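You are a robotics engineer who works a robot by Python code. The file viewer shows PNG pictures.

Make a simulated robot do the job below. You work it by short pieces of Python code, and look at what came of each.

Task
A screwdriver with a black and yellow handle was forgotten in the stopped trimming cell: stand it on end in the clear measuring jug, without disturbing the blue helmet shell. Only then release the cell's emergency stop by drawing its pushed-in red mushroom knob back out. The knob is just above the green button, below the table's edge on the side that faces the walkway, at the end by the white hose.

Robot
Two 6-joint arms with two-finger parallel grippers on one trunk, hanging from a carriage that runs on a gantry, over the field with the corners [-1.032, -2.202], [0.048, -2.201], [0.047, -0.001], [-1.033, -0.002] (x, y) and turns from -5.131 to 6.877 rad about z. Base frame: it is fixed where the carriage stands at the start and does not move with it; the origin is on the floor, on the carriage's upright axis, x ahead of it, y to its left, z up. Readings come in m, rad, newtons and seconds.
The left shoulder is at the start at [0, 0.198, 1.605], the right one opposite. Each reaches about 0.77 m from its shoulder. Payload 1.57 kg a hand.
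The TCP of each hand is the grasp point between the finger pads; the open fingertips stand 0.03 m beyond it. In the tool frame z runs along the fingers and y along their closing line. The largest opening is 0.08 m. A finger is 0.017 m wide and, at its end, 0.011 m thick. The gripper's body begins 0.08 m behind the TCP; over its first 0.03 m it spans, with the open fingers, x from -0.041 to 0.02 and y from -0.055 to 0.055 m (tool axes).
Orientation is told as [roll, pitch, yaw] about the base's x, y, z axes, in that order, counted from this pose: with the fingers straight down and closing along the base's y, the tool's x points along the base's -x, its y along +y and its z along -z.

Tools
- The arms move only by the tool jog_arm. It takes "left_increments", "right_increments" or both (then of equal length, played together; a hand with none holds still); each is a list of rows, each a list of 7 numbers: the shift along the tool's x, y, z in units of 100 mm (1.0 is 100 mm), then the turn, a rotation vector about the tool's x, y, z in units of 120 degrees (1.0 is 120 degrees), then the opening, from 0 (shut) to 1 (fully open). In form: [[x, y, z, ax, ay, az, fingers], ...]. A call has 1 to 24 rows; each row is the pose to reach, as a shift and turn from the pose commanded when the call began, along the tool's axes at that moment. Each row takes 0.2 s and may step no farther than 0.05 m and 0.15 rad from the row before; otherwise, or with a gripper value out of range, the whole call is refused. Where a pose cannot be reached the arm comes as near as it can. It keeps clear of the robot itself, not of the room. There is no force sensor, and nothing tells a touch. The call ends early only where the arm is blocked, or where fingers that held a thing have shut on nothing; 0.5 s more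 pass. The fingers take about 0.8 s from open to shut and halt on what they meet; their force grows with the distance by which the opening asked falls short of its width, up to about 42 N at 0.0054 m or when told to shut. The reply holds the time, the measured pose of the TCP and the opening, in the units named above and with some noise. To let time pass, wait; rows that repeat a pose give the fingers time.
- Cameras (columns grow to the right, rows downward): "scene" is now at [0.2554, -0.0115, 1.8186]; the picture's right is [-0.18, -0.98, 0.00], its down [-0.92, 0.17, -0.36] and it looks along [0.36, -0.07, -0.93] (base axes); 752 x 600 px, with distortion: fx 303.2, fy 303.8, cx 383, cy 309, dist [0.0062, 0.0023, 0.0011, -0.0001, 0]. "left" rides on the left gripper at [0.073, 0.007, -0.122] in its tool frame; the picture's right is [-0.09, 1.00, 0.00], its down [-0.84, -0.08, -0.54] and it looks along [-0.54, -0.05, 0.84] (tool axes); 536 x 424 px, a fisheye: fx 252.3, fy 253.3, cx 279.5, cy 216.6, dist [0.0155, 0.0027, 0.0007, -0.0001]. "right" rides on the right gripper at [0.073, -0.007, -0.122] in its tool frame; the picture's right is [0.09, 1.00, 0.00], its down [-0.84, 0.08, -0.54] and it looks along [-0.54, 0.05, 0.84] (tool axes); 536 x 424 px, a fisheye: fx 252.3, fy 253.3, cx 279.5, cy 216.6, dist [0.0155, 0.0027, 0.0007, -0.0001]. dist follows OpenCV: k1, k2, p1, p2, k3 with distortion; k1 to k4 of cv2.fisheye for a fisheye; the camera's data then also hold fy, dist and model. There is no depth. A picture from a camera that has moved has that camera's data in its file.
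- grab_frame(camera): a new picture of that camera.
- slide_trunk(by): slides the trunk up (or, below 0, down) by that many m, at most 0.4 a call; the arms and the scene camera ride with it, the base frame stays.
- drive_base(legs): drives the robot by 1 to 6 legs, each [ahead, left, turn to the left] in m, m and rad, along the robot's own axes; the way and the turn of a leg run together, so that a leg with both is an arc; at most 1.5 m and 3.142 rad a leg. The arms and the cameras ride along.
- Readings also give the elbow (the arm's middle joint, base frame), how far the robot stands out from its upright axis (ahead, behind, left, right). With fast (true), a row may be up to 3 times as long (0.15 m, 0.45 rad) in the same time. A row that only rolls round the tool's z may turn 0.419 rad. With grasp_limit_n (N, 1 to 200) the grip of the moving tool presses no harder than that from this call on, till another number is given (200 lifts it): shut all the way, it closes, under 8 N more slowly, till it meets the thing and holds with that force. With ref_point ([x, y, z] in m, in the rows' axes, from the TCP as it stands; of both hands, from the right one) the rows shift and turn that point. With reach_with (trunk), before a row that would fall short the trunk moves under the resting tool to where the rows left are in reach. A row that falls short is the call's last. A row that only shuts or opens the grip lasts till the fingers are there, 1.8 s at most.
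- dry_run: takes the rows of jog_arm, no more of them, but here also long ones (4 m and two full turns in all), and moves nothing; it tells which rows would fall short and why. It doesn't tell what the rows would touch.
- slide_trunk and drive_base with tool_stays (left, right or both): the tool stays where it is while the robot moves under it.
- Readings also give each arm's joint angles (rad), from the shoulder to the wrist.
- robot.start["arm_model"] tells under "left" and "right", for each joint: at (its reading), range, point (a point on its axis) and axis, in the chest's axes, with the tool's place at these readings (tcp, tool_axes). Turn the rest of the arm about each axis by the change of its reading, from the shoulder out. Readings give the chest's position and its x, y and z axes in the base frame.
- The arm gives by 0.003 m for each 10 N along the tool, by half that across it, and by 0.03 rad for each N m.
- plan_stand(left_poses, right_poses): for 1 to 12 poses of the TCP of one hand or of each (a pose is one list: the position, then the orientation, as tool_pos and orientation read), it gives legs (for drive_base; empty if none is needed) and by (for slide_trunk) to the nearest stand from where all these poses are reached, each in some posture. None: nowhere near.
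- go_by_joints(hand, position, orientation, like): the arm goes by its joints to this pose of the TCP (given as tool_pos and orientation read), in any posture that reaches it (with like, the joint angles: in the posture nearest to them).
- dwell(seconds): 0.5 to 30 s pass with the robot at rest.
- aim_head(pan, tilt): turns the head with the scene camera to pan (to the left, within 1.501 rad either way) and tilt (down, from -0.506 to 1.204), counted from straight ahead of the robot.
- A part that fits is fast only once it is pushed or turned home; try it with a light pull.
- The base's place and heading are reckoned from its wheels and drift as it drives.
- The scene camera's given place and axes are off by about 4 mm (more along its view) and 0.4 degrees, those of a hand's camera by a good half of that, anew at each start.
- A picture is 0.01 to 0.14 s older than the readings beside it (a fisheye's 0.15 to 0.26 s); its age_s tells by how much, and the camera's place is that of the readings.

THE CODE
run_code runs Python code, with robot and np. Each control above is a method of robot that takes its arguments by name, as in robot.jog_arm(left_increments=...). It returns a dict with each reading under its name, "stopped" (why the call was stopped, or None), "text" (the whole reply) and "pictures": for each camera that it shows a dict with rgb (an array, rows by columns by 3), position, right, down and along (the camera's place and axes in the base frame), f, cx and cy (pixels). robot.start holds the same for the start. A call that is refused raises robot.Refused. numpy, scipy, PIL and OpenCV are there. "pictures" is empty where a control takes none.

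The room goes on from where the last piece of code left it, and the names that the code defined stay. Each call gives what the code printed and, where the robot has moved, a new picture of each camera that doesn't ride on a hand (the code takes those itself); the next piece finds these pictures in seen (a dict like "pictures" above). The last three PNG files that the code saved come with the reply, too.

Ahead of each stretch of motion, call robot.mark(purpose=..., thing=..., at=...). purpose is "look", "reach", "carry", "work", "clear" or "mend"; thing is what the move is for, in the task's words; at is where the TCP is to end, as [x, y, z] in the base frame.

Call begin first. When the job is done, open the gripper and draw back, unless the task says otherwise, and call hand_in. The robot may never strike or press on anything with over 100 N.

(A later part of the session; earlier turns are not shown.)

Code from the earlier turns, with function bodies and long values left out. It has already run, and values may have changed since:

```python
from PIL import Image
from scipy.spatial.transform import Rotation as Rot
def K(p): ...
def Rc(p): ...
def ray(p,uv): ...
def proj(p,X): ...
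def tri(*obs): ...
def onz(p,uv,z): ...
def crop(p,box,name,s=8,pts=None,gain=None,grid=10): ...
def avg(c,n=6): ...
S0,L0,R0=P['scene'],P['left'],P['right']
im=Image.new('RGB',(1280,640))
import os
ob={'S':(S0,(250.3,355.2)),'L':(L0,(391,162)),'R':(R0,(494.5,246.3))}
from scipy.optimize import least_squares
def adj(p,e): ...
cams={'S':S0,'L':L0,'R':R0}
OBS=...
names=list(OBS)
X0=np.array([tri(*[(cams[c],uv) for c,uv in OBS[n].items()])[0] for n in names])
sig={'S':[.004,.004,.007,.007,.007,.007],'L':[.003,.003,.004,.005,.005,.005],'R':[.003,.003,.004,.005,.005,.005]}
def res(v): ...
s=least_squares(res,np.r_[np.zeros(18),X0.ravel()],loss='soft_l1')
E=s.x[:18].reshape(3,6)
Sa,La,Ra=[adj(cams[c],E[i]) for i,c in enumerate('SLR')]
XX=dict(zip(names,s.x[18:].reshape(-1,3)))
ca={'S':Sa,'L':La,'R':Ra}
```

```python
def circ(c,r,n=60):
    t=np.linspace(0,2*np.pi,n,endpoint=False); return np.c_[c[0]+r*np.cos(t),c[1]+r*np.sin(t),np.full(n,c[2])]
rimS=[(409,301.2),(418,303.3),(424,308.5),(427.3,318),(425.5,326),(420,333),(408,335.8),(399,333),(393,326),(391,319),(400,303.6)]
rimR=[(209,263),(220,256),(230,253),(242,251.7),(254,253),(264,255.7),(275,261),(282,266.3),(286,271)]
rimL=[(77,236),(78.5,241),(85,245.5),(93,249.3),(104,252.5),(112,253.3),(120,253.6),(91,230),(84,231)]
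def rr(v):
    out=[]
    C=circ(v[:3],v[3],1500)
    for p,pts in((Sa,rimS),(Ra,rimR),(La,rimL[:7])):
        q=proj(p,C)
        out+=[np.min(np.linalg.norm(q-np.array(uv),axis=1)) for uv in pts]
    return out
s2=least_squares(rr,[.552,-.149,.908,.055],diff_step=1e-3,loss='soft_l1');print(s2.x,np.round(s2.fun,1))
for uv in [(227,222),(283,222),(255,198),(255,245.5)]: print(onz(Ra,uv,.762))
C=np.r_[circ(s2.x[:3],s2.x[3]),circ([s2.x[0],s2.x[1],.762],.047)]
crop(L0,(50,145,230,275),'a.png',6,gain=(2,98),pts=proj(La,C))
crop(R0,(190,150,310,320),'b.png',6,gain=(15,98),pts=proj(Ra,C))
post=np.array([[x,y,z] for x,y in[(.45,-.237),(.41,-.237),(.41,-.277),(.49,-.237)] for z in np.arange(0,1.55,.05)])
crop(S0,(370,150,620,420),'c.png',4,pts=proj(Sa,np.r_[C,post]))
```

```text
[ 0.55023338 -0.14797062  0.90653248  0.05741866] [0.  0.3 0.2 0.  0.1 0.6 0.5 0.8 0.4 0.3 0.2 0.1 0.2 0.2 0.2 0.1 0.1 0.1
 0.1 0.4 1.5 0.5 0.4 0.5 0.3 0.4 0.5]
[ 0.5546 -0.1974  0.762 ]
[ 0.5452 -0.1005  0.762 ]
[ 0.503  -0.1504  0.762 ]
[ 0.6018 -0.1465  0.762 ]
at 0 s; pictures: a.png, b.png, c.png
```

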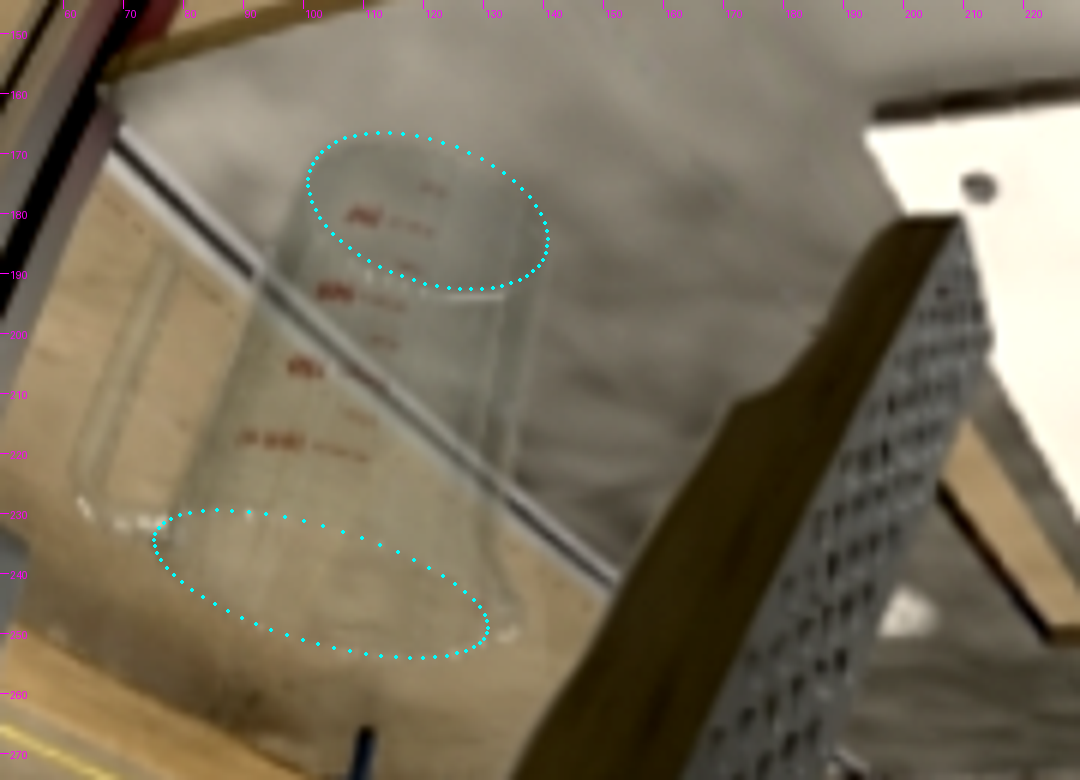

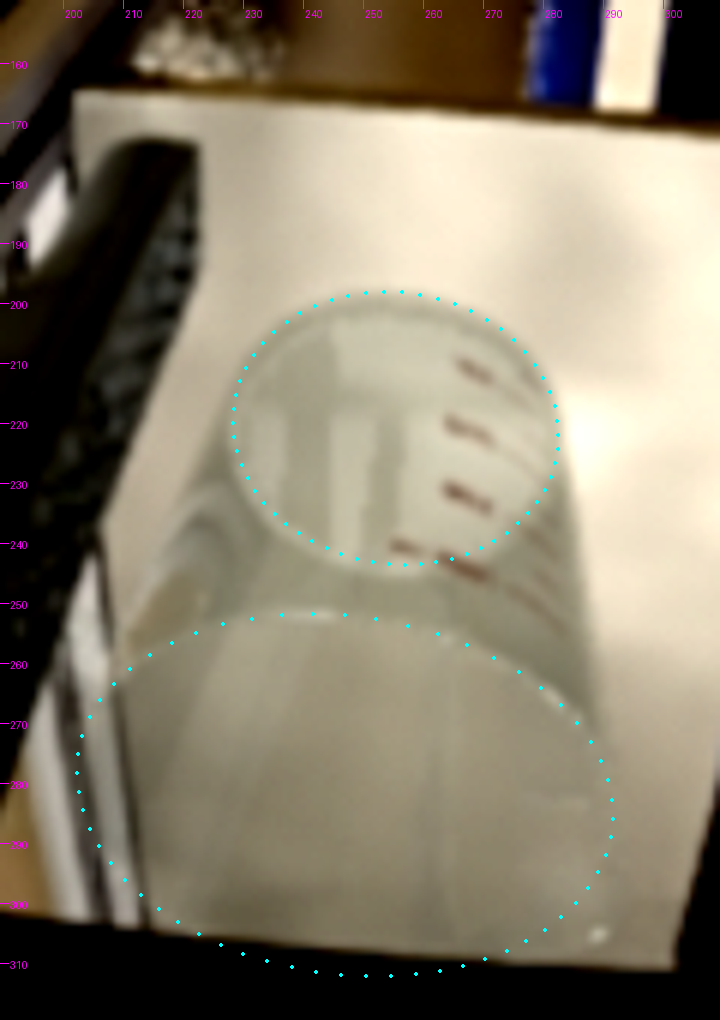

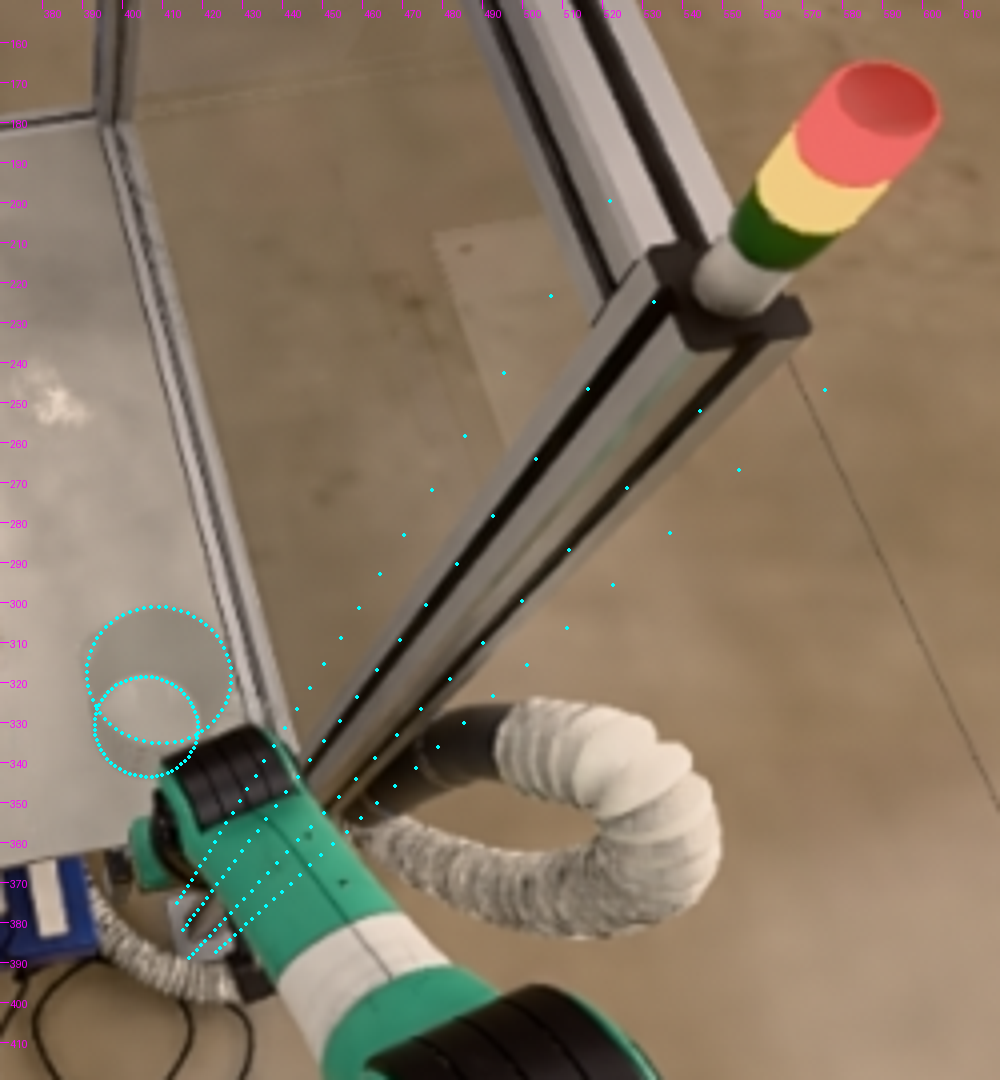

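```python
AM=robot.start['arm_model']
JI=[0,1,3,4,5,6]
def rodr(a,t):
    a=np.asarray(a,float);a=a/np.linalg.norm(a);Kx=np.array([[0,-a[2],a[1]],[a[2],0,-a[0]],[-a[1],a[0],0]])
    return np.eye(3)+np.sin(t)*Kx+(1-np.cos(t))*Kx@Kx
def fk(q,stand,hand='right',full=False):
    m=AM[hand];R=rodr([0,0,1],stand[3]);t=np.array(stand[:3],float);pts=[];axs=[]
    for k,i in enumerate(JI):
        p=np.array(m['point'][i]);pts.append(R@p+t);axs.append(R@np.array(m['axis'][i]))
        Rj=rodr(m['axis'][i],q[k]-m['at'][i]); t=t+R@(p-Rj@p);R=R@Rj
    T=R@np.array(m['tcp'])+t;RT=R@np.array(m['tool_axes']).T
    return (T,RT,np.array(pts),np.array(axs)) if full else (T,RT)
LO=np.array([AM['right']['range'][i][0] for i in JI]);HI=np.array([AM['right']['range'][i][1] for i in JI])
def ik(p,R,stand,q0,hand='right',clip=False):
    q=np.array(q0,float)
    for it in range(60):
        T,RT,pts,axs=fk(q,stand,hand,True)
        e=np.r_[p-T,0.3*Rot.from_matrix(R@RT.T).as_rotvec()]
        if np.linalg.norm(e)<1e-5:break
        J=np.r_[np.cross(axs,T-pts).T,0.3*axs.T]
        dq=J.T@np.linalg.solve(J@J.T+1e-5*np.eye(6),e)
        q+=dq*min(1,0.3/np.abs(dq).max()); q[2]=max(q[2],0.03)
        if clip:q=np.clip(q,LO,HI)
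    return q,np.linalg.norm(e)
def marg(q): return np.minimum(q-LO,HI-q)
RD=np.diag([-1.,1,-1])
def ori2R(o): return Rot.from_euler('xyz',o).as_matrix()@RD
def R2ori(R): return Rot.from_matrix(R@RD).as_euler('xyz')
def toolR(az,lean,roll=0): # lean from straight down toward azimuth az (deg)
    return rodr([0,0,1],np.radians(az))@rodr([0,1,0],-np.radians(lean))@RD@rodr([0,0,1],np.radians(roll))
q_start=np.array(robot.start['right_joint angles'])[JI]
print(fk(q_start,[-.0013,-.0003,1.6042,-.004]))
u=XX['tip']-XX['butt'];u/=np.linalg.norm(u);azs=np.degrees(np.arctan2(u[1],u[0]));print(u,azs)
G=XX['butt']+u*0.02
JUG=np.array([.551,-.148,.765])
for bx in [0,0.04]:
  for yaw in [30,40,50,60]:
    for z in [1.3,1.35,1.4]:
      for a in [35,45]:
        st=[bx,-0.005,z,np.radians(yaw)]
        R=toolR(azs,a);q1,e1=ik(G-R[:,2]*.018,R,st,[0,.5,.6,-1,-.5,1])
        if e1>1e-3: continue
        R2=toolR(-10,90-a,180);q2,e2=ik(JUG+[0,0,.17]-R2[:,2]*.018,R2,st,[.5,0,1.5,0,-.5,2.9])
        q3,e3=ik(JUG+[0,0,.34]-R2[:,2]*.018,R2,st,q2)
        R4=toolR(0,55);q4,e4=ik(XX['knob']-R4[:,2]*.018,R4,st,[-.5,0,1.,1,.5,-1])
        print(bx,yaw,z,a,q1.round(2),q2.round(2),q3.round(2),q4.round(2),np.round([e2,e3,e4],3))
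```

```text
(array([ 0.37667035, -0.12118424,  0.99941076]), array([[-9.99991732e-01,  4.06997629e-03, -1.42679065e-04],
       [ 4.06998671e-03,  9.99991720e-01, -7.22869483e-05],
       [ 1.42383678e-04, -7.28470496e-05, -1.00000001e+00]]))
[ 0.49351387  0.86748021 -0.06262708] 60.36423350590183
0 50 1.3 45 [ 0.5   0.89  0.62  0.59 -0.94 -0.9 ] [ 0.81 -0.05  2.24 -0.17 -1.43  3.34] [ 0.81  0.48  2.55 -0.22 -2.25  3.18] [-0.39  0.23  0.28  1.66  0.9  -0.65] [0. 0. 0.]
0 60 1.3 35 [ 0.67  0.84  0.84  0.4  -1.2  -0.73] [ 1.09 -0.25  2.29 -0.12 -1.08  3.27] [ 1.09  0.27  2.72 -0.12 -2.03  3.16] [-0.28  0.01  0.65  1.82  0.96 -0.82] [0. 0. 0.]
0 60 1.3 45 [ 0.72  0.71  0.98  0.55 -1.11 -0.82] [ 1.11 -0.11  2.31 -0.08 -1.42  3.23] [ 1.11  0.46  2.63 -0.11 -2.31  3.15] [-0.28  0.01  0.65  1.82  0.96 -0.82] [0. 0. 0.]
0 60 1.35 35 [ 0.67  0.92  0.46  0.47 -0.93 -0.87] [ 1.09 -0.29  2.1  -0.14 -0.86  3.3 ] [ 1.09  0.05  2.63 -0.11 -1.72  3.2 ] [-0.28  0.26  0.03  1.55  0.84 -0.37] [0.    0.    0.036]
0 60 1.35 45 [ 0.72  0.75  0.68  0.64 -0.9  -0.99] [ 1.11 -0.18  2.15 -0.08 -1.19  3.25] [ 1.11  0.24  2.59 -0.09 -2.04  3.18] [-0.28  0.26  0.03  1.55  0.84 -0.37] [0.    0.    0.036]
0.04 40 1.3 45 [ 0.27  0.85  0.7   0.54 -0.94 -0.81] [ 0.51 -0.09  2.29 -0.25 -1.45  3.43] [ 0.51  0.47  2.6  -0.34 -2.29  3.18] [-0.67  0.32  0.16  1.72  0.93 -0.6 ] [0.    0.    0.009]
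0.04 50 1.3 35 [ 0.43  0.8   0.92  0.36 -1.22 -0.65] [ 0.75 -0.32  2.34 -0.27 -1.1   3.44] [ 0.75  0.24  2.79 -0.28 -2.08  3.18] [-0.6   0.14  0.46  1.88  1.03 -0.72] [0. 0. 0.]
0.04 50 1.3 45 [ 0.47  0.67  1.06  0.5  -1.11 -0.73] [ 0.79 -0.18  2.37 -0.18 -1.43  3.35] [ 0.79  0.45  2.72 -0.26 -2.38  3.13] [-0.6   0.14  0.46  1.88  1.03 -0.72] [0. 0. 0.]
0.04 50 1.35 35 [ 0.43  0.84  0.62  0.41 -0.98 -0.75] [ 0.75 -0.35  2.15 -0.31 -0.88  3.52] [ 0.75 -0.01  2.7  -0.25 -1.75  3.27] [-0.57  0.07  0.55  1.91  0.94 -0.78] [0.    0.    0.039]
0.04 50 1.35 45 [ 0.47  0.7   0.79  0.58 -0.9  -0.87] [ 0.79 -0.24  2.21 -0.19 -1.2   3.39] [ 0.79  0.2   2.66 -0.21 -2.09  3.22] [-0.57  0.07  0.55  1.91  0.94 -0.78] [0.    0.    0.039]
0.04 60 1.3 35 [ 0.64  0.66  1.19  0.36 -1.35 -0.63] [ 1.11 -0.39  2.39 -0.11 -1.04  3.26] [ 1.11  0.22  2.88 -0.11 -2.13  3.15] [-0.54 -0.    0.68  1.99  1.11 -0.77] [0. 0. 0.]
0.04 60 1.3 45 [ 0.69  0.55  1.28  0.5  -1.22 -0.72] [ 1.13 -0.25  2.43 -0.07 -1.4   3.22] [ 1.13  0.44  2.8  -0.11 -2.45  3.13] [-0.54 -0.    0.68  1.99  1.11 -0.77] [0. 0. 0.]
0.04 60 1.35 35 [ 0.64  0.65  0.99  0.39 -1.16 -0.71] [ 1.11 -0.43  2.2  -0.13 -0.82  3.29] [ 1.11 -0.07  2.77 -0.09 -1.75  3.19] [-0.54  0.23  0.07  1.84  0.94 -0.41] [0.    0.    0.035]
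0.04 60 1.35 45 [ 0.69  0.55  1.07  0.55 -1.04 -0.83] [ 1.13 -0.31  2.26 -0.07 -1.16  3.24] [ 1.13  0.16  2.74 -0.08 -2.12  3.17] [-0.54  0.23  0.07  1.84  0.94 -0.41] [0.    0.    0.035]
0.04 60 1.4 35 [ 0.64  0.72  0.65  0.45 -0.91 -0.84] [ 1.11 -0.42  1.98 -0.16 -0.61  3.34] [ 1.11 -0.26  2.63 -0.09 -1.42  3.22] [-0.54  0.02  0.51  2.04  0.93 -0.73] [0.    0.    0.079]
0.04 60 1.4 45 [ 0.69  0.61  0.75  0.67 -0.82 -1.03] [ 1.13 -0.33  2.06 -0.08 -0.95  3.26] [ 1.13 -0.06  2.64 -0.07 -1.8   3.19] [-0.54  0.02  0.51  2.04  0.93 -0.73] [0.    0.    0.079]
at 0 s; pictures: none, as the robot has not moved
```

```python
def reachm(q): # margin of reach in m
    b=q[2]-0.251; return 0.5422-np.sqrt(.3047**2+.2375**2+2*.3047*.2375*np.cos(b))
def show(n,q,e): print('   ',n,q.round(2),'e',round(e,4),'wrist',round(marg(q)[4],2),'reach',round(reachm(q),3),'min',round(marg(q).min(),2))
def jugpose(a,h,tilt,tip,Lg=.168):
    R=toolR(h,90-a-tilt,180); hv=np.array([np.cos(np.radians(h)),np.sin(np.radians(h)),0])
    up=np.array([0,0,1])*np.cos(np.radians(tilt))+hv*np.sin(np.radians(tilt))
    return tip+up*Lg-R[:,2]*.018,R
for yaw,a,zp in [(50,45,1.35),(55,45,1.375),(60,42,1.40),(60,45,1.39),(65,40,1.42)]:
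    print(yaw,a,zp)
    st=lambda z:[.04,-0.005,z,np.radians(yaw)]
    R=toolR(azs,a);q1,e1=ik(G-R[:,2]*.018,R,st(zp),[.6,.6,.8,.6,-.9,-1]);show('grasp',q1,e1)
    q,e=ik(G-R[:,2]*.018+[0,0,.04],R,st(zp),q1);show('pre',q,e)
    for h in(-20,-35):
      for tilt in(-10,0):
        q,e=ik(*jugpose(a-3,h,tilt,JUG+[0,0,.165]),st(zp+.21),[.7,-.3,2,-.5,-.8,-2.6]);show(f'above h{h} t{tilt}',q,e)
      for tilt in(-17,17):
        q2,e=ik(*jugpose(a-3,h,tilt,JUG),st(zp+(.1 if tilt<0 else .1)),q);show(f'in h{h} t{tilt}',q2,e)
    for lean,z in[(35,1.33),(45,1.3)]:
        R4=toolR(0,lean,180);q4,e4=ik(XX['knob']-R4[:,2]*.018,R4,st(z),[-.2,0,.8,-1.2,-.8,-2.9]);show(f'knob {lean}',q4,e4)
```

```text
50 45 1.35
    grasp [ 0.47  0.7   0.79  0.58 -0.9  -0.87] e 0.0 wrist 0.06 reach 0.019 min 0.06
    pre [ 0.47  0.67  1.01  0.51 -1.07 -0.75] e 0.0 wrist -0.11 reach 0.038 min -0.11
    above h-20 t-10 [ 0.43 -0.38  1.91 -0.87 -0.91 -2.01] e 0.0 wrist 0.05 reach 0.174 min 0.05
    above h-20 t0 [ 0.63 -0.25  1.97 -0.5  -1.04 -2.44] e 0.0 wrist -0.08 reach 0.185 min -0.08
    in h-20 t-17 [ 0.24 -0.35  1.5  -1.33 -0.89 -1.37] e 0.0 wrist 0.07 reach 0.101 min 0.07
    in h-20 t17 [ 0.83  0.05  1.59 -0.22 -1.15 -2.71] e 0.0 wrist -0.19 reach 0.115 min -0.19
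    above h-35 t-10 [ 0.24 -0.21  1.78 -0.99 -1.29 -1.75] e 0.0 wrist -0.33 reach 0.149 min -0.33
    above h-35 t0 [ 0.47 -0.14  1.87 -0.72 -1.29 -2.08] e 0.0 wrist -0.33 reach 0.166 min -0.33
    in h-35 t-17 [ 0.08 -0.14  1.34 -1.21 -1.27 -1.29] e 0.0 wrist -0.31 reach 0.077 min -0.31
    in h-35 t17 [ 0.78  0.09  1.55 -0.36 -1.23 -2.38] e 0.0 wrist -0.27 reach 0.108 min -0.27
    knob 35 [-0.29  0.01  0.87 -0.83 -0.8  -1.41] e 0.0 wrist 0.16 reach 0.025 min 0.16
    knob 45 [-0.45 -0.04  0.94 -0.99 -0.96 -1.19] e 0.0 wrist -0.0 reach 0.032 min -0.0
55 45 1.375
    grasp [ 0.57  0.64  0.79  0.61 -0.86 -0.94] e 0.0 wrist 0.1 reach 0.019 min 0.1
    pre [ 0.57  0.6   1.03  0.53 -1.04 -0.8 ] e 0.0 wrist -0.08 reach 0.04 min -0.08
    above h-20 t-10 [ 0.57 -0.41  1.82 -0.93 -0.79 -1.94] e 0.0 wrist 0.17 reach 0.156 min 0.17
    above h-20 t0 [ 0.78 -0.29  1.9  -0.5  -0.91 -2.44] e 0.0 wrist 0.05 reach 0.171 min 0.05
    in h-20 t-17 [ 0.37 -0.34  1.37 -1.45 -0.83 -1.22] e 0.0 wrist 0.13 reach 0.081 min 0.13
    in h-20 t17 [ 0.97  0.03  1.52 -0.2  -1.04 -2.74] e 0.0 wrist -0.08 reach 0.103 min -0.08
    above h-35 t-10 [ 0.36 -0.25  1.71 -1.01 -1.21 -1.67] e 0.0 wrist -0.25 reach 0.135 min -0.25
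    above h-35 t0 [ 0.6  -0.19  1.81 -0.73 -1.18 -2.04] e 0.0 wrist -0.22 reach 0.154 min -0.22
    in h-35 t-17 [ 0.18 -0.15  1.22 -1.25 -1.22 -1.17] e 0.0 wrist -0.26 reach 0.061 min -0.26
    in h-35 t17 [ 0.91  0.06  1.48 -0.36 -1.12 -2.39] e 0.0 wrist -0.16 reach 0.097 min -0.16
    knob 35 [-0.23 -0.05  0.94 -0.81 -0.82 -1.4 ] e 0.0 wrist 0.14 reach 0.031 min 0.14
    knob 45 [-0.41 -0.09  1.   -0.97 -0.99 -1.18] e 0.0 wrist -0.03 reach 0.037 min -0.03
60 42 1.4
    grasp [ 0.67  0.63  0.74  0.59 -0.85 -0.96] e 0.0 wrist 0.11 reach 0.016 min 0.11
    pre [ 0.67  0.58  1.01  0.51 -1.04 -0.82] e 0.0 wrist -0.08 reach 0.038 min -0.08
    above h-20 t-10 [ 0.71 -0.42  1.67 -1.16 -0.65 -1.69] e 0.0 wrist 0.31 reach 0.128 min 0.31
    above h-20 t0 [ 0.91 -0.33  1.78 -0.59 -0.71 -2.36] e 0.0 wrist 0.25 reach 0.148 min 0.25
    in h-20 t-17 [ 0.48 -0.29  1.12 -1.72 -0.83 -0.9 ] e 0.0 wrist 0.13 reach 0.05 min 0.13
    in h-20 t17 [ 1.1  -0.01  1.43 -0.22 -0.85 -2.75] e 0.0 wrist 0.11 reach 0.089 min 0.11
    above h-35 t-10 [ 0.45 -0.27  1.56 -1.13 -1.13 -1.49] e 0.0 wrist -0.17 reach 0.111 min -0.17
    above h-35 t0 [ 0.71 -0.23  1.7  -0.83 -1.03 -1.91] e 0.0 wrist -0.07 reach 0.134 min -0.07
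    in h-35 t-17 [ 0.26 -0.1   0.96 -1.38 -1.2  -0.93] e 0.0 wrist -0.24 reach 0.033 min -0.24
    in h-35 t17 [ 1.02  0.02  1.39 -0.42 -0.95 -2.34] e 0.0 wrist 0.01 reach 0.083 min 0.01
    knob 35 [-0.16 -0.11  1.   -0.81 -0.83 -1.39] e 0.0 wrist 0.13 reach 0.037 min 0.13
    knob 45 [-0.36 -0.14  1.05 -0.96 -1.02 -1.15] e 0.0 wrist -0.06 reach 0.042 min -0.06
60 45 1.39
    grasp [ 0.69  0.59  0.83  0.63 -0.87 -0.97] e 0.0 wrist 0.09 reach 0.022 min 0.09
    pre [ 0.69  0.55  1.07  0.55 -1.04 -0.83] e 0.0 wrist -0.08 reach 0.044 min -0.08
    above h-20 t-10 [ 0.74 -0.44  1.77 -0.96 -0.68 -1.91] e 0.0 wrist 0.28 reach 0.147 min 0.28
    above h-20 t0 [ 0.94 -0.32  1.86 -0.47 -0.81 -2.48] e 0.0 wrist 0.15 reach 0.163 min 0.15
    in h-20 t-17 [ 0.53 -0.35  1.29 -1.57 -0.77 -1.1 ] e 0.0 wrist 0.19 reach 0.07 min 0.19
    in h-20 t17 [ 1.11  0.01  1.48 -0.18 -0.97 -2.8 ] e 0.0 wrist -0.01 reach 0.097 min -0.01
    above h-35 t-10 [ 0.48 -0.28  1.67 -1.04 -1.14 -1.62] e 0.0 wrist -0.18 reach 0.129 min -0.18
    above h-35 t0 [ 0.74 -0.22  1.78 -0.73 -1.09 -2.03] e 0.0 wrist -0.13 reach 0.148 min -0.13
    in h-35 t-17 [ 0.29 -0.16  1.15 -1.29 -1.18 -1.09] e 0.0 wrist -0.22 reach 0.053 min -0.22
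    in h-35 t17 [ 1.05  0.04  1.44 -0.35 -1.05 -2.42] e 0.0 wrist -0.09 reach 0.092 min -0.09
    knob 35 [-0.16 -0.11  1.   -0.81 -0.83 -1.39] e 0.0 wrist 0.13 reach 0.037 min 0.13
    knob 45 [-0.36 -0.14  1.05 -0.96 -1.02 -1.15] e 0.0 wrist -0.06 reach 0.042 min -0.06
65 40 1.42
    grasp [ 0.78  0.62  0.7   0.59 -0.84 -0.99] e 0.0 wrist 0.12 reach 0.014 min 0.12
    pre [ 0.78  0.55  1.    0.5  -1.04 -0.84] e 0.0 wrist -0.08 reach 0.037 min -0.08
    above h-20 t-10 [ 0.88 -0.42  1.53 -1.41 -0.53 -1.45] e 0.0 wrist 0.43 reach 0.106 min 0.43
    above h-20 t0 [ 1.08 -0.35  1.67 -0.66 -0.54 -2.31] e 0.0 wrist 0.42 reach 0.129 min 0.42
    in h-20 t-17 [ 0.65 -0.23  0.87 -1.98 -0.86 -0.62] e 0.0 wrist 0.1 reach 0.025 min 0.1
    in h-20 t17 [ 1.24 -0.03  1.33 -0.22 -0.7  -2.78] e 0.0 wrist 0.26 reach 0.076 min 0.22
    above h-35 t-10 [ 0.57 -0.27  1.44 -1.24 -1.06 -1.35] e 0.0 wrist -0.1 reach 0.091 min -0.1
    above h-35 t0 [ 0.84 -0.25  1.6  -0.92 -0.91 -1.81] e 0.0 wrist 0.05 reach 0.117 min 0.05
    in h-35 t-17 [ 0.36 -0.01  0.66 -1.5  -1.18 -0.69] e 0.0 wrist -0.22 reach 0.011 min -0.22
    in h-35 t17 [ 1.15  0.01  1.29 -0.47 -0.81 -2.31] e 0.0 wrist 0.15 reach 0.071 min 0.15
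    knob 35 [-0.09 -0.16  1.05 -0.81 -0.84 -1.38] e 0.0 wrist 0.12 reach 0.042 min 0.12
    knob 45 [-0.31 -0.2   1.1  -0.95 -1.04 -1.13] e 0.0 wrist -0.08 reach 0.047 min -0.08
at 0 s; pictures: none, as the robot has not moved
```

```python
A=42
Rg=toolR(azs,A); Tg=G-Rg[:,2]*.019
robot.mark(purpose='reach',thing='screwdriver',at=Tg.round(3).tolist())
th=np.radians(62)+.004
V=np.array([[np.sin(th),-(1-np.cos(th))],[1-np.cos(th),np.sin(th)]])/th
v=np.linalg.solve(V,[.041,-.005]);print(v)
r=robot.drive_base(legs=[[float(v[0]),float(v[1]),float(th)]]);print(r['text'])
S1=avg('scene');R1=avg('right')
crop(R1,(0,0,536,424),'a.png',2,grid=50)
```

```text
[ 0.03417283 -0.02676368]
time: 3.2
left_tool_pos: [0.0028, 0.3712, 0.9999]
left_orientation: [-0.001, -0.502, 1.107]
left_gripper_width: 0.0796
left_joint angles: [0.007, -0.115, 0.0, 1.381, 0.005, -0.766, -0.01]
left_elbow: [-0.1384, 0.0814, 1.3023]
right_tool_pos: [0.314, 0.2804, 1.0008]
right_orientation: [0.0, 0.0, 1.109]
right_gripper_width: 0.08
right_joint angles: [-0.211, 0.684, 0.0, 0.253, 0.0, -0.937, 0.211]
right_elbow: [0.2741, 0.1157, 1.3897]
trunk travel left (down, up): [-0.604, 0.032]
robot x, y, heading: [0.0373, -0.0038, 1.107]
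stands out: [0.424, 0.094, 0.263, 0.275]
chest position: [0.0408, -0.0074, 1.6036]
chest axes: [[0.4455, 0.8953, 0.0], [-0.8953, 0.4455, -0.0001], [-0.0001, 0.0, 1.0]]
head pan, tilt: [-0.183, 1.201]
at 3 s; pictures: scene, a.png
```

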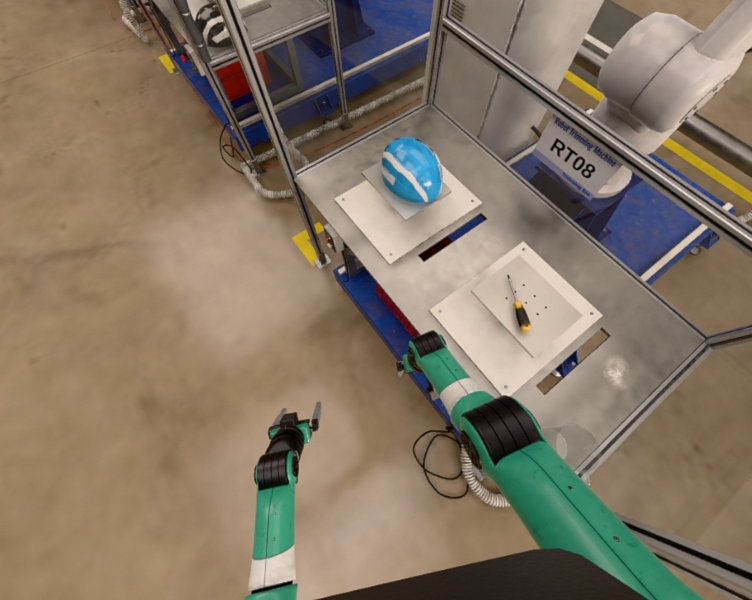

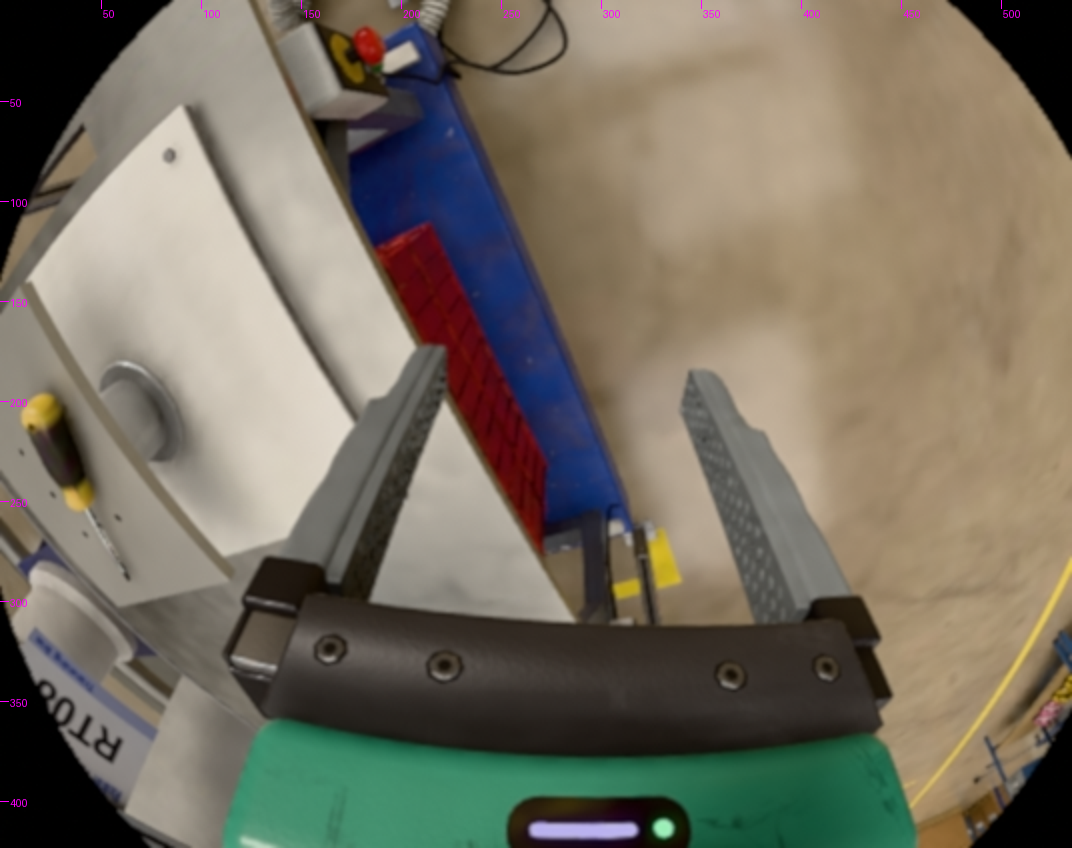

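```python
L1=avg('left')
S1a=adj(S1,E[0]);R1a=adj(R1,E[2])
PX=np.array(list(XX.values()))
crop(S1,(420,230,620,400),'a.png',6,pts=proj(S1a,PX))
crop(R1,(0,0,220,310),'b.png',4,pts=proj(R1a,PX))
crop(S1,(290,170,500,290),'c.png',6,pts=proj(S1a,PX))
for n in names: print(n,proj(S1a,XX[n])[0].round(1),proj(R1a,XX[n])[0].round(1))
```

```text
tip [507.3 274.9] [ 62.9 288.6]
neck [517.4 304.1] [ 37.7 246. ]
butt [525.5 327.9] [ 17.6 203.8]
p_nr [533.  357.2] [  8.2 140.9]
p_fr [582.6 316.4] [-25.2 197.1]
p_h [506.2 298.2] [ 57.  257.2]
b_nr [505.4 386.8] [83.1 74.8]
b_nl [439.7 310.9] [181.3 242.8]
b_2nr [390.4 254.3] [250.4 329.4]
b_2fr [472.1 200.7] [133.9 342.4]
c_nl [428.6 309.6] [202.1 249.1]
c_nr [505.  399.7] [89.8 48.7]
t_s1 [417.5 254.9] [208.6 317. ]
t_s2 [535.3 385.4] [46.9 76.1]
t_s3 [543.9 394.5] [39.6 60.1]
t_c [550.5 492.6] [ 85.8 -94.5]
knob [466.8 420.7] [183.3  20.3]
ring [471.8 416.5] [172.   26.8]
box_tr [482.7 424.3] [154.5   9.4]
box_tl [468.3 406.6] [169.9  43. ]
jugb [550.9 444.7] [ 53.8 -24.5]
spout [569.1 421.8] [-21.7   9.2]
at 3 s; pictures: a.png, b.png, c.png
```

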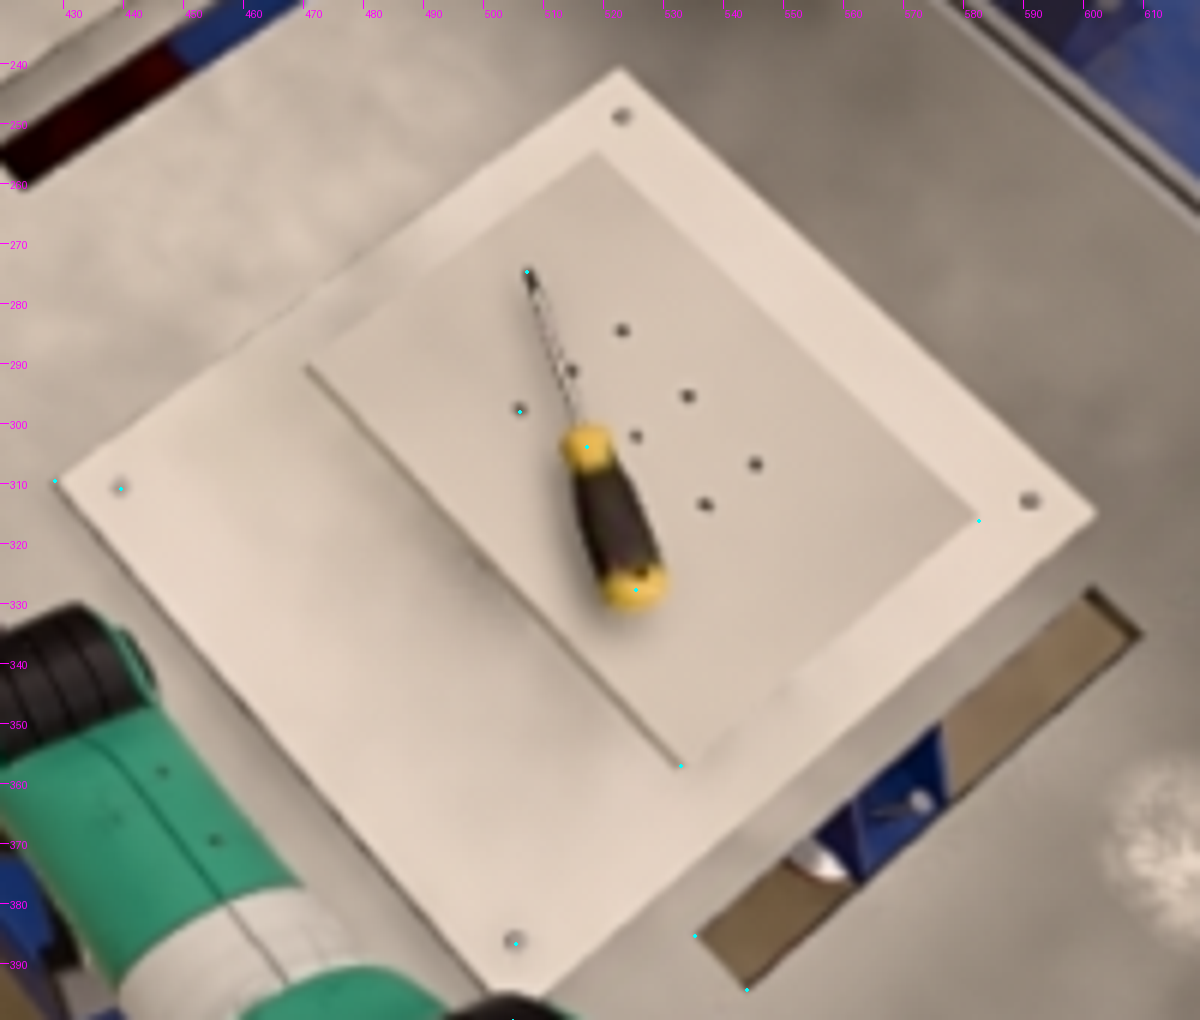

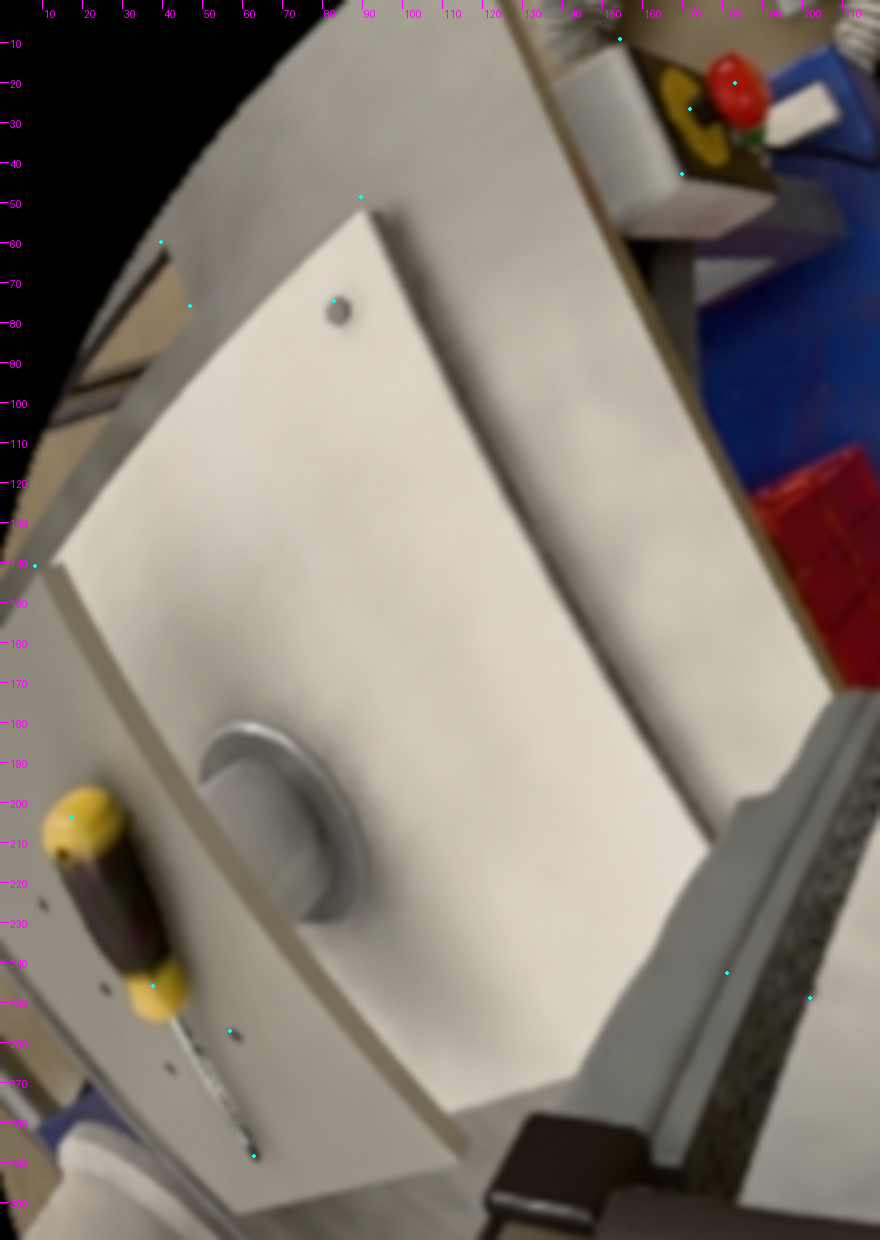

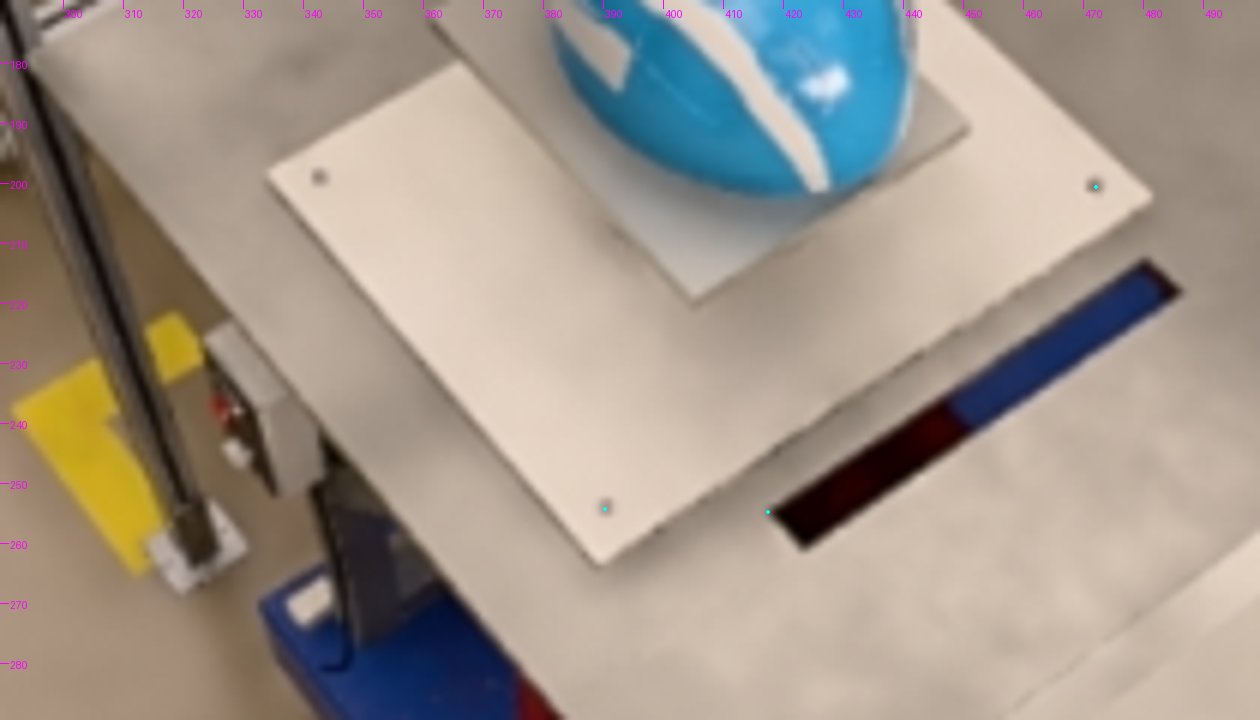

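```python
def pose(r): return np.array(r['right_tool_pos']),ori2R(r['right_orientation'])
def qof(r): return np.array(r['right_joint angles'])[JI]
def standof(r):
    c=r['chest position'];ax=r['chest axes'][0]; return [c[0],c[1],c[2],np.arctan2(ax[1],ax[0])]
def rows_of(p0,R0_,poses,grips):
    rows=[]
    for (p,R),g in zip(poses,grips):
        rows.append([*(R0_.T@(p-p0)/0.1),*(Rot.from_matrix(R0_.T@R).as_rotvec()/np.radians(120)),float(g)])
    return np.round(rows,5).tolist()
def steps(p0,R0_,poses):
    ps=[(p0,R0_)]+list(poses)
    return max(np.linalg.norm(b[0]-a[0]) for a,b in zip(ps,ps[1:])),max(Rot.from_matrix(a[1].T@b[1]).magnitude() for a,b in zip(ps,ps[1:]))
def ease(n): t=np.arange(1,n+1)/n; return 0.5-0.5*np.cos(np.pi*t)
def chk(poses,st,q,v=True):
    out=[]
    for p,R in poses:
        q,e=ik(p,R,st,q); out.append(q)
        if v: show(str(p.round(3)),q,e)
    return np.array(out)
st=standof(r);p0,Rr0=pose(r);q0=qof(r)
print(fk(q0,st)[0],p0)
for zp in[1.42,1.41,1.405,1.40]:
    q1,e=ik(Tg,Rg,[st[0],st[1],zp,st[3]],[.6,.6,.8,.6,-.9,-1]);show(zp,q1,e)
zp=1.408;q1,e=ik(Tg,Rg,[st[0],st[1],zp,st[3]],[.6,.6,.8,.6,-.9,-1])
off=p0-fk(q0,st)[0]
poses=[]
for s_ in ease(16):
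    q=q0+(q1-q0)*s_; q[2]=q0[2]+(q1[2]-q0[2])*s_**0.4; q[1]-=0.44*(q1[2]-q0[2])*(s_**0.4-s_)
    q[1]-=0.1*np.sin(np.pi*s_)
    T,R=fk(q,st);poses.append((T+off*(1-s_),R))
print(steps(p0,Rr0,poses));chk(poses,st,q0)
rows=rows_of(p0,Rr0,poses,1-0.25*ease(16))
print(robot.dry_run(right_increments=rows)['text'])
```

```text
[0.31551924 0.2784353  0.99881076] [0.314  0.2804 1.0008]
    1.42 [ 0.75  0.62  0.68  0.64 -0.8  -1.03] e 0.0 wrist 0.16 reach 0.012 min 0.16
    1.41 [ 0.75  0.59  0.77  0.6  -0.85 -0.98] e 0.0 wrist 0.11 reach 0.018 min 0.11
    1.405 [ 0.75  0.58  0.81  0.59 -0.88 -0.95] e 0.0 wrist 0.08 reach 0.021 min 0.08
    1.4 [ 0.75  0.57  0.85  0.57 -0.9  -0.93] e 0.0 wrist 0.06 reach 0.024 min 0.06
(np.float64(0.045712531337773116), 0.08355130763697066)
    [0.319 0.289 1.001] [-0.21  0.64  0.36  0.01 -0.95  0.21] e 0.0 wrist 0.01 reach 0.001 min 0.01
    [0.328 0.291 1.   ] [-0.18  0.61  0.42  0.02 -0.95  0.17] e 0.0 wrist 0.01 reach 0.002 min 0.01
    [0.341 0.289 0.998] [-0.14  0.58  0.47  0.05 -0.94  0.12] e 0.0 wrist 0.02 reach 0.003 min 0.02
    [0.357 0.284 0.996] [-0.08  0.55  0.52  0.09 -0.94  0.04] e 0.0 wrist 0.02 reach 0.005 min 0.02
    [0.378 0.277 0.995] [-0.    0.52  0.56  0.13 -0.93 -0.04] e 0.0 wrist 0.03 reach 0.006 min 0.03
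    [0.401 0.268 0.996] [ 0.08  0.49  0.6   0.18 -0.92 -0.15] e 0.0 wrist 0.04 reach 0.008 min 0.04
    [0.429 0.261 1.   ] [ 0.17  0.48  0.64  0.24 -0.92 -0.26] e 0.0 wrist 0.04 reach 0.01 min 0.04
    [0.462 0.254 1.009] [ 0.27  0.47  0.67  0.3  -0.91 -0.37] e 0.0 wrist 0.05 reach 0.012 min 0.05
    [0.499 0.247 1.022] [ 0.36  0.48  0.7   0.35 -0.9  -0.49] e 0.0 wrist 0.06 reach 0.013 min 0.06
    [0.539 0.239 1.039] [ 0.45  0.49  0.72  0.41 -0.89 -0.6 ] e 0.0 wrist 0.07 reach 0.015 min 0.07
    [0.579 0.229 1.059] [ 0.53  0.51  0.74  0.46 -0.88 -0.7 ] e 0.0 wrist 0.08 reach 0.016 min 0.08
    [0.615 0.217 1.079] [ 0.61  0.54  0.76  0.51 -0.88 -0.79] e 0.0 wrist 0.08 reach 0.017 min 0.08
    [0.646 0.204 1.098] [ 0.67  0.56  0.77  0.55 -0.87 -0.87] e 0.0 wrist 0.09 reach 0.018 min 0.09
    [0.668 0.193 1.112] [ 0.71  0.57  0.78  0.57 -0.87 -0.92] e 0.0 wrist 0.09 reach 0.019 min 0.09
    [0.682 0.186 1.121] [ 0.74  0.58  0.79  0.59 -0.87 -0.96] e 0.0 wrist 0.09 reach 0.019 min 0.09
    [0.687 0.183 1.124] [ 0.75  0.59  0.79  0.6  -0.86 -0.97] e 0.0 wrist 0.1 reach 0.019 min 0.1
right hand would fall short: row 5, 6, 7, 8, 9, 10, 11, 12, 13, 14, 15, 16 (row 5: joint 3 at its end (1 is at the shoulder); short by 0.011 m and 0.017 rad; another posture of the arm reaches the last pose; with reach_with the robot looks for a place from which the rows are in reach)
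at 3 s; pictures: scene
```

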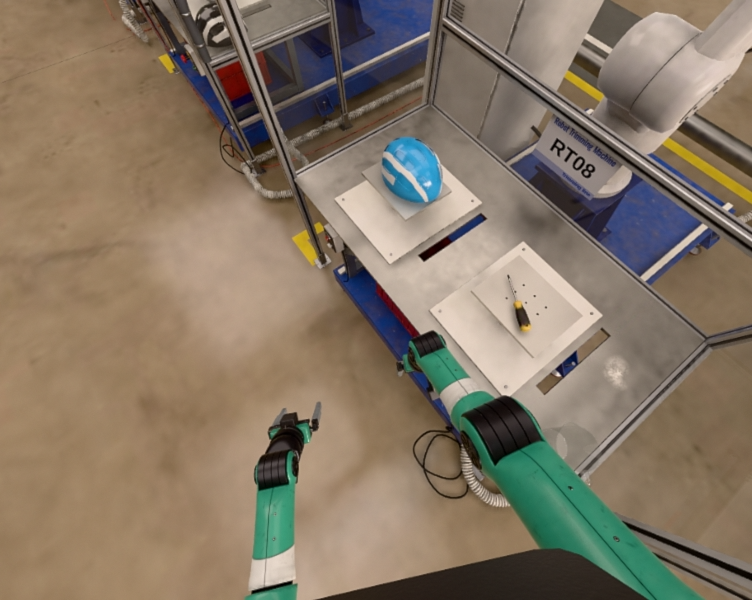

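```python
good=None
for wb,pw,ob in [(0.1,0.5,0),(0.15,0.4,0),(0.15,0.25,0),(0.2,0.7,0),(0.15,0.25,.1)]:
    poses=[]
    for s_ in ease(16):
        q=q0+(q1-q0)*s_; ex=(q1[2]-q0[2])*(s_**pw-s_)+ob*np.sin(np.pi*s_**.5); q[2]+=ex; q[1]-=0.44*ex
        q[1]-=0.1*np.sin(np.pi*s_); q[4]+=wb*np.sin(np.pi*s_**.5)
        T,R=fk(q,st);poses.append((T+off*(1-s_),R))
    rows=rows_of(p0,Rr0,poses,1-0.25*ease(16))
    try: t=robot.dry_run(right_increments=rows)['text']
    except Exception as ex_: t=str(ex_)
    print(wb,pw,ob,np.round(steps(p0,Rr0,poses),3),t[:200])
    if good is None and 'short' not in t: good=(poses,rows)
if good: print(np.array([p for p,_ in good[0]]).round(3))
```

```text
0.1 0.5 0 [0.044 0.071] right hand would fall short: row 6, 7, 8, 9, 10, 11, 12, 13, 14, 15, 16 (row 6: joint 3 at its end (1 is at the shoulder); short by 0.027 m and 0.052 rad; another posture of the arm reaches the last p
0.15 0.4 0 [0.043 0.091] right hand would fall short: row 5, 6, 7, 8, 9, 10, 11, 12, 13, 14, 15, 16 (row 5: joint 3 at its end (1 is at the shoulder); short by 0.025 m and 0.035 rad; another posture of the arm reaches the las
0.15 0.25 0 [0.042 0.138] every row is in reach
0.2 0.7 0 [0.042 0.072] every row is in reach
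0.15 0.25 0.1 [0.041 0.155] every row is in reach
[[0.324 0.308 1.003]
 [0.336 0.319 1.006]
 [0.353 0.322 1.007]
 [0.374 0.319 1.008]
 [0.398 0.31  1.008]
 [0.424 0.298 1.009]
 [0.453 0.285 1.012]
 [0.485 0.272 1.02 ]
 [0.519 0.259 1.031]
 [0.555 0.246 1.047]
 [0.591 0.233 1.065]
 [0.623 0.218 1.083]
 [0.65  0.205 1.1  ]
 [0.67  0.193 1.113]
 [0.682 0.186 1.121]
 [0.687 0.183 1.124]]
at 3 s; pictures: scene
```

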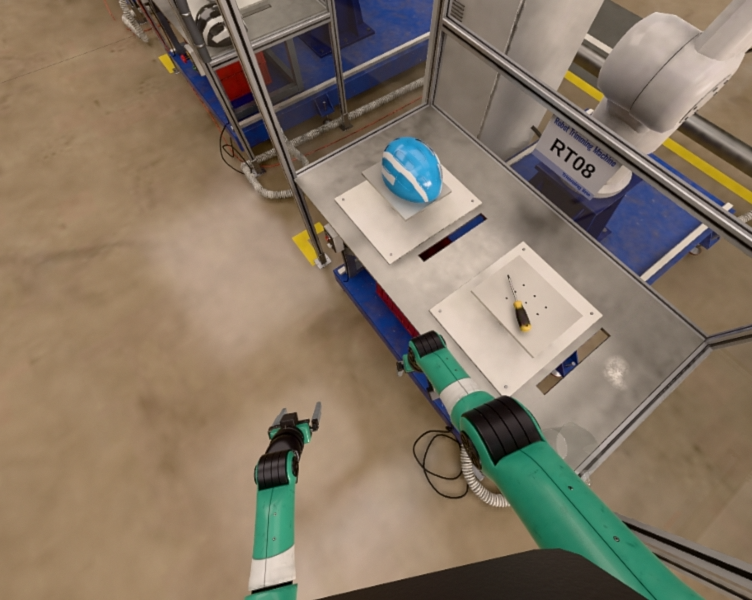

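```python
T,R=fk(q1,st)
r=robot.go_by_joints(hand='right',position=T.round(4).tolist(),orientation=R2ori(R).round(4).tolist(),like=np.insert(q1,2,0).round(3).tolist())
print(T,R2ori(R));print(r['text'])
R2=avg('right');R2a=adj(R2,E[2]);r2=r
crop(R2,(0,0,536,424),'a.png',2,grid=50,pts=proj(R2a,PX))
```

```text
[0.68650634 0.18278553 1.12430613] [-3.19013814e-06 -7.33035848e-01  1.05355177e+00]
time: 5.5
left_tool_pos: [0.0027, 0.3713, 0.9999]
left_orientation: [-0.001, -0.502, 1.107]
left_gripper_width: 0.0796
left_joint angles: [0.005, -0.115, 0.0, 1.382, 0.005, -0.766, -0.009]
left_elbow: [-0.1384, 0.0814, 1.3023]
right_tool_pos: [0.6881, 0.1814, 1.125]
right_orientation: [-0.002, -0.733, 1.054]
right_gripper_width: 0.08
right_joint angles: [0.752, 0.588, 0.0, 0.784, 0.599, -0.86, -0.972]
right_elbow: [0.4021, -0.0276, 1.3702]
trunk travel left (down, up): [-0.604, 0.032]
robot x, y, heading: [0.0373, -0.0038, 1.107]
stands out: [0.486, 0.094, 0.263, 0.55]
chest position: [0.0407, -0.0074, 1.6034]
chest axes: [[0.4455, 0.8953, 0.0], [-0.8953, 0.4455, 0.0], [0.0, 0.0, 1.0]]
head pan, tilt: [-0.183, 1.201]
at 6 s; pictures: scene, a.png
```

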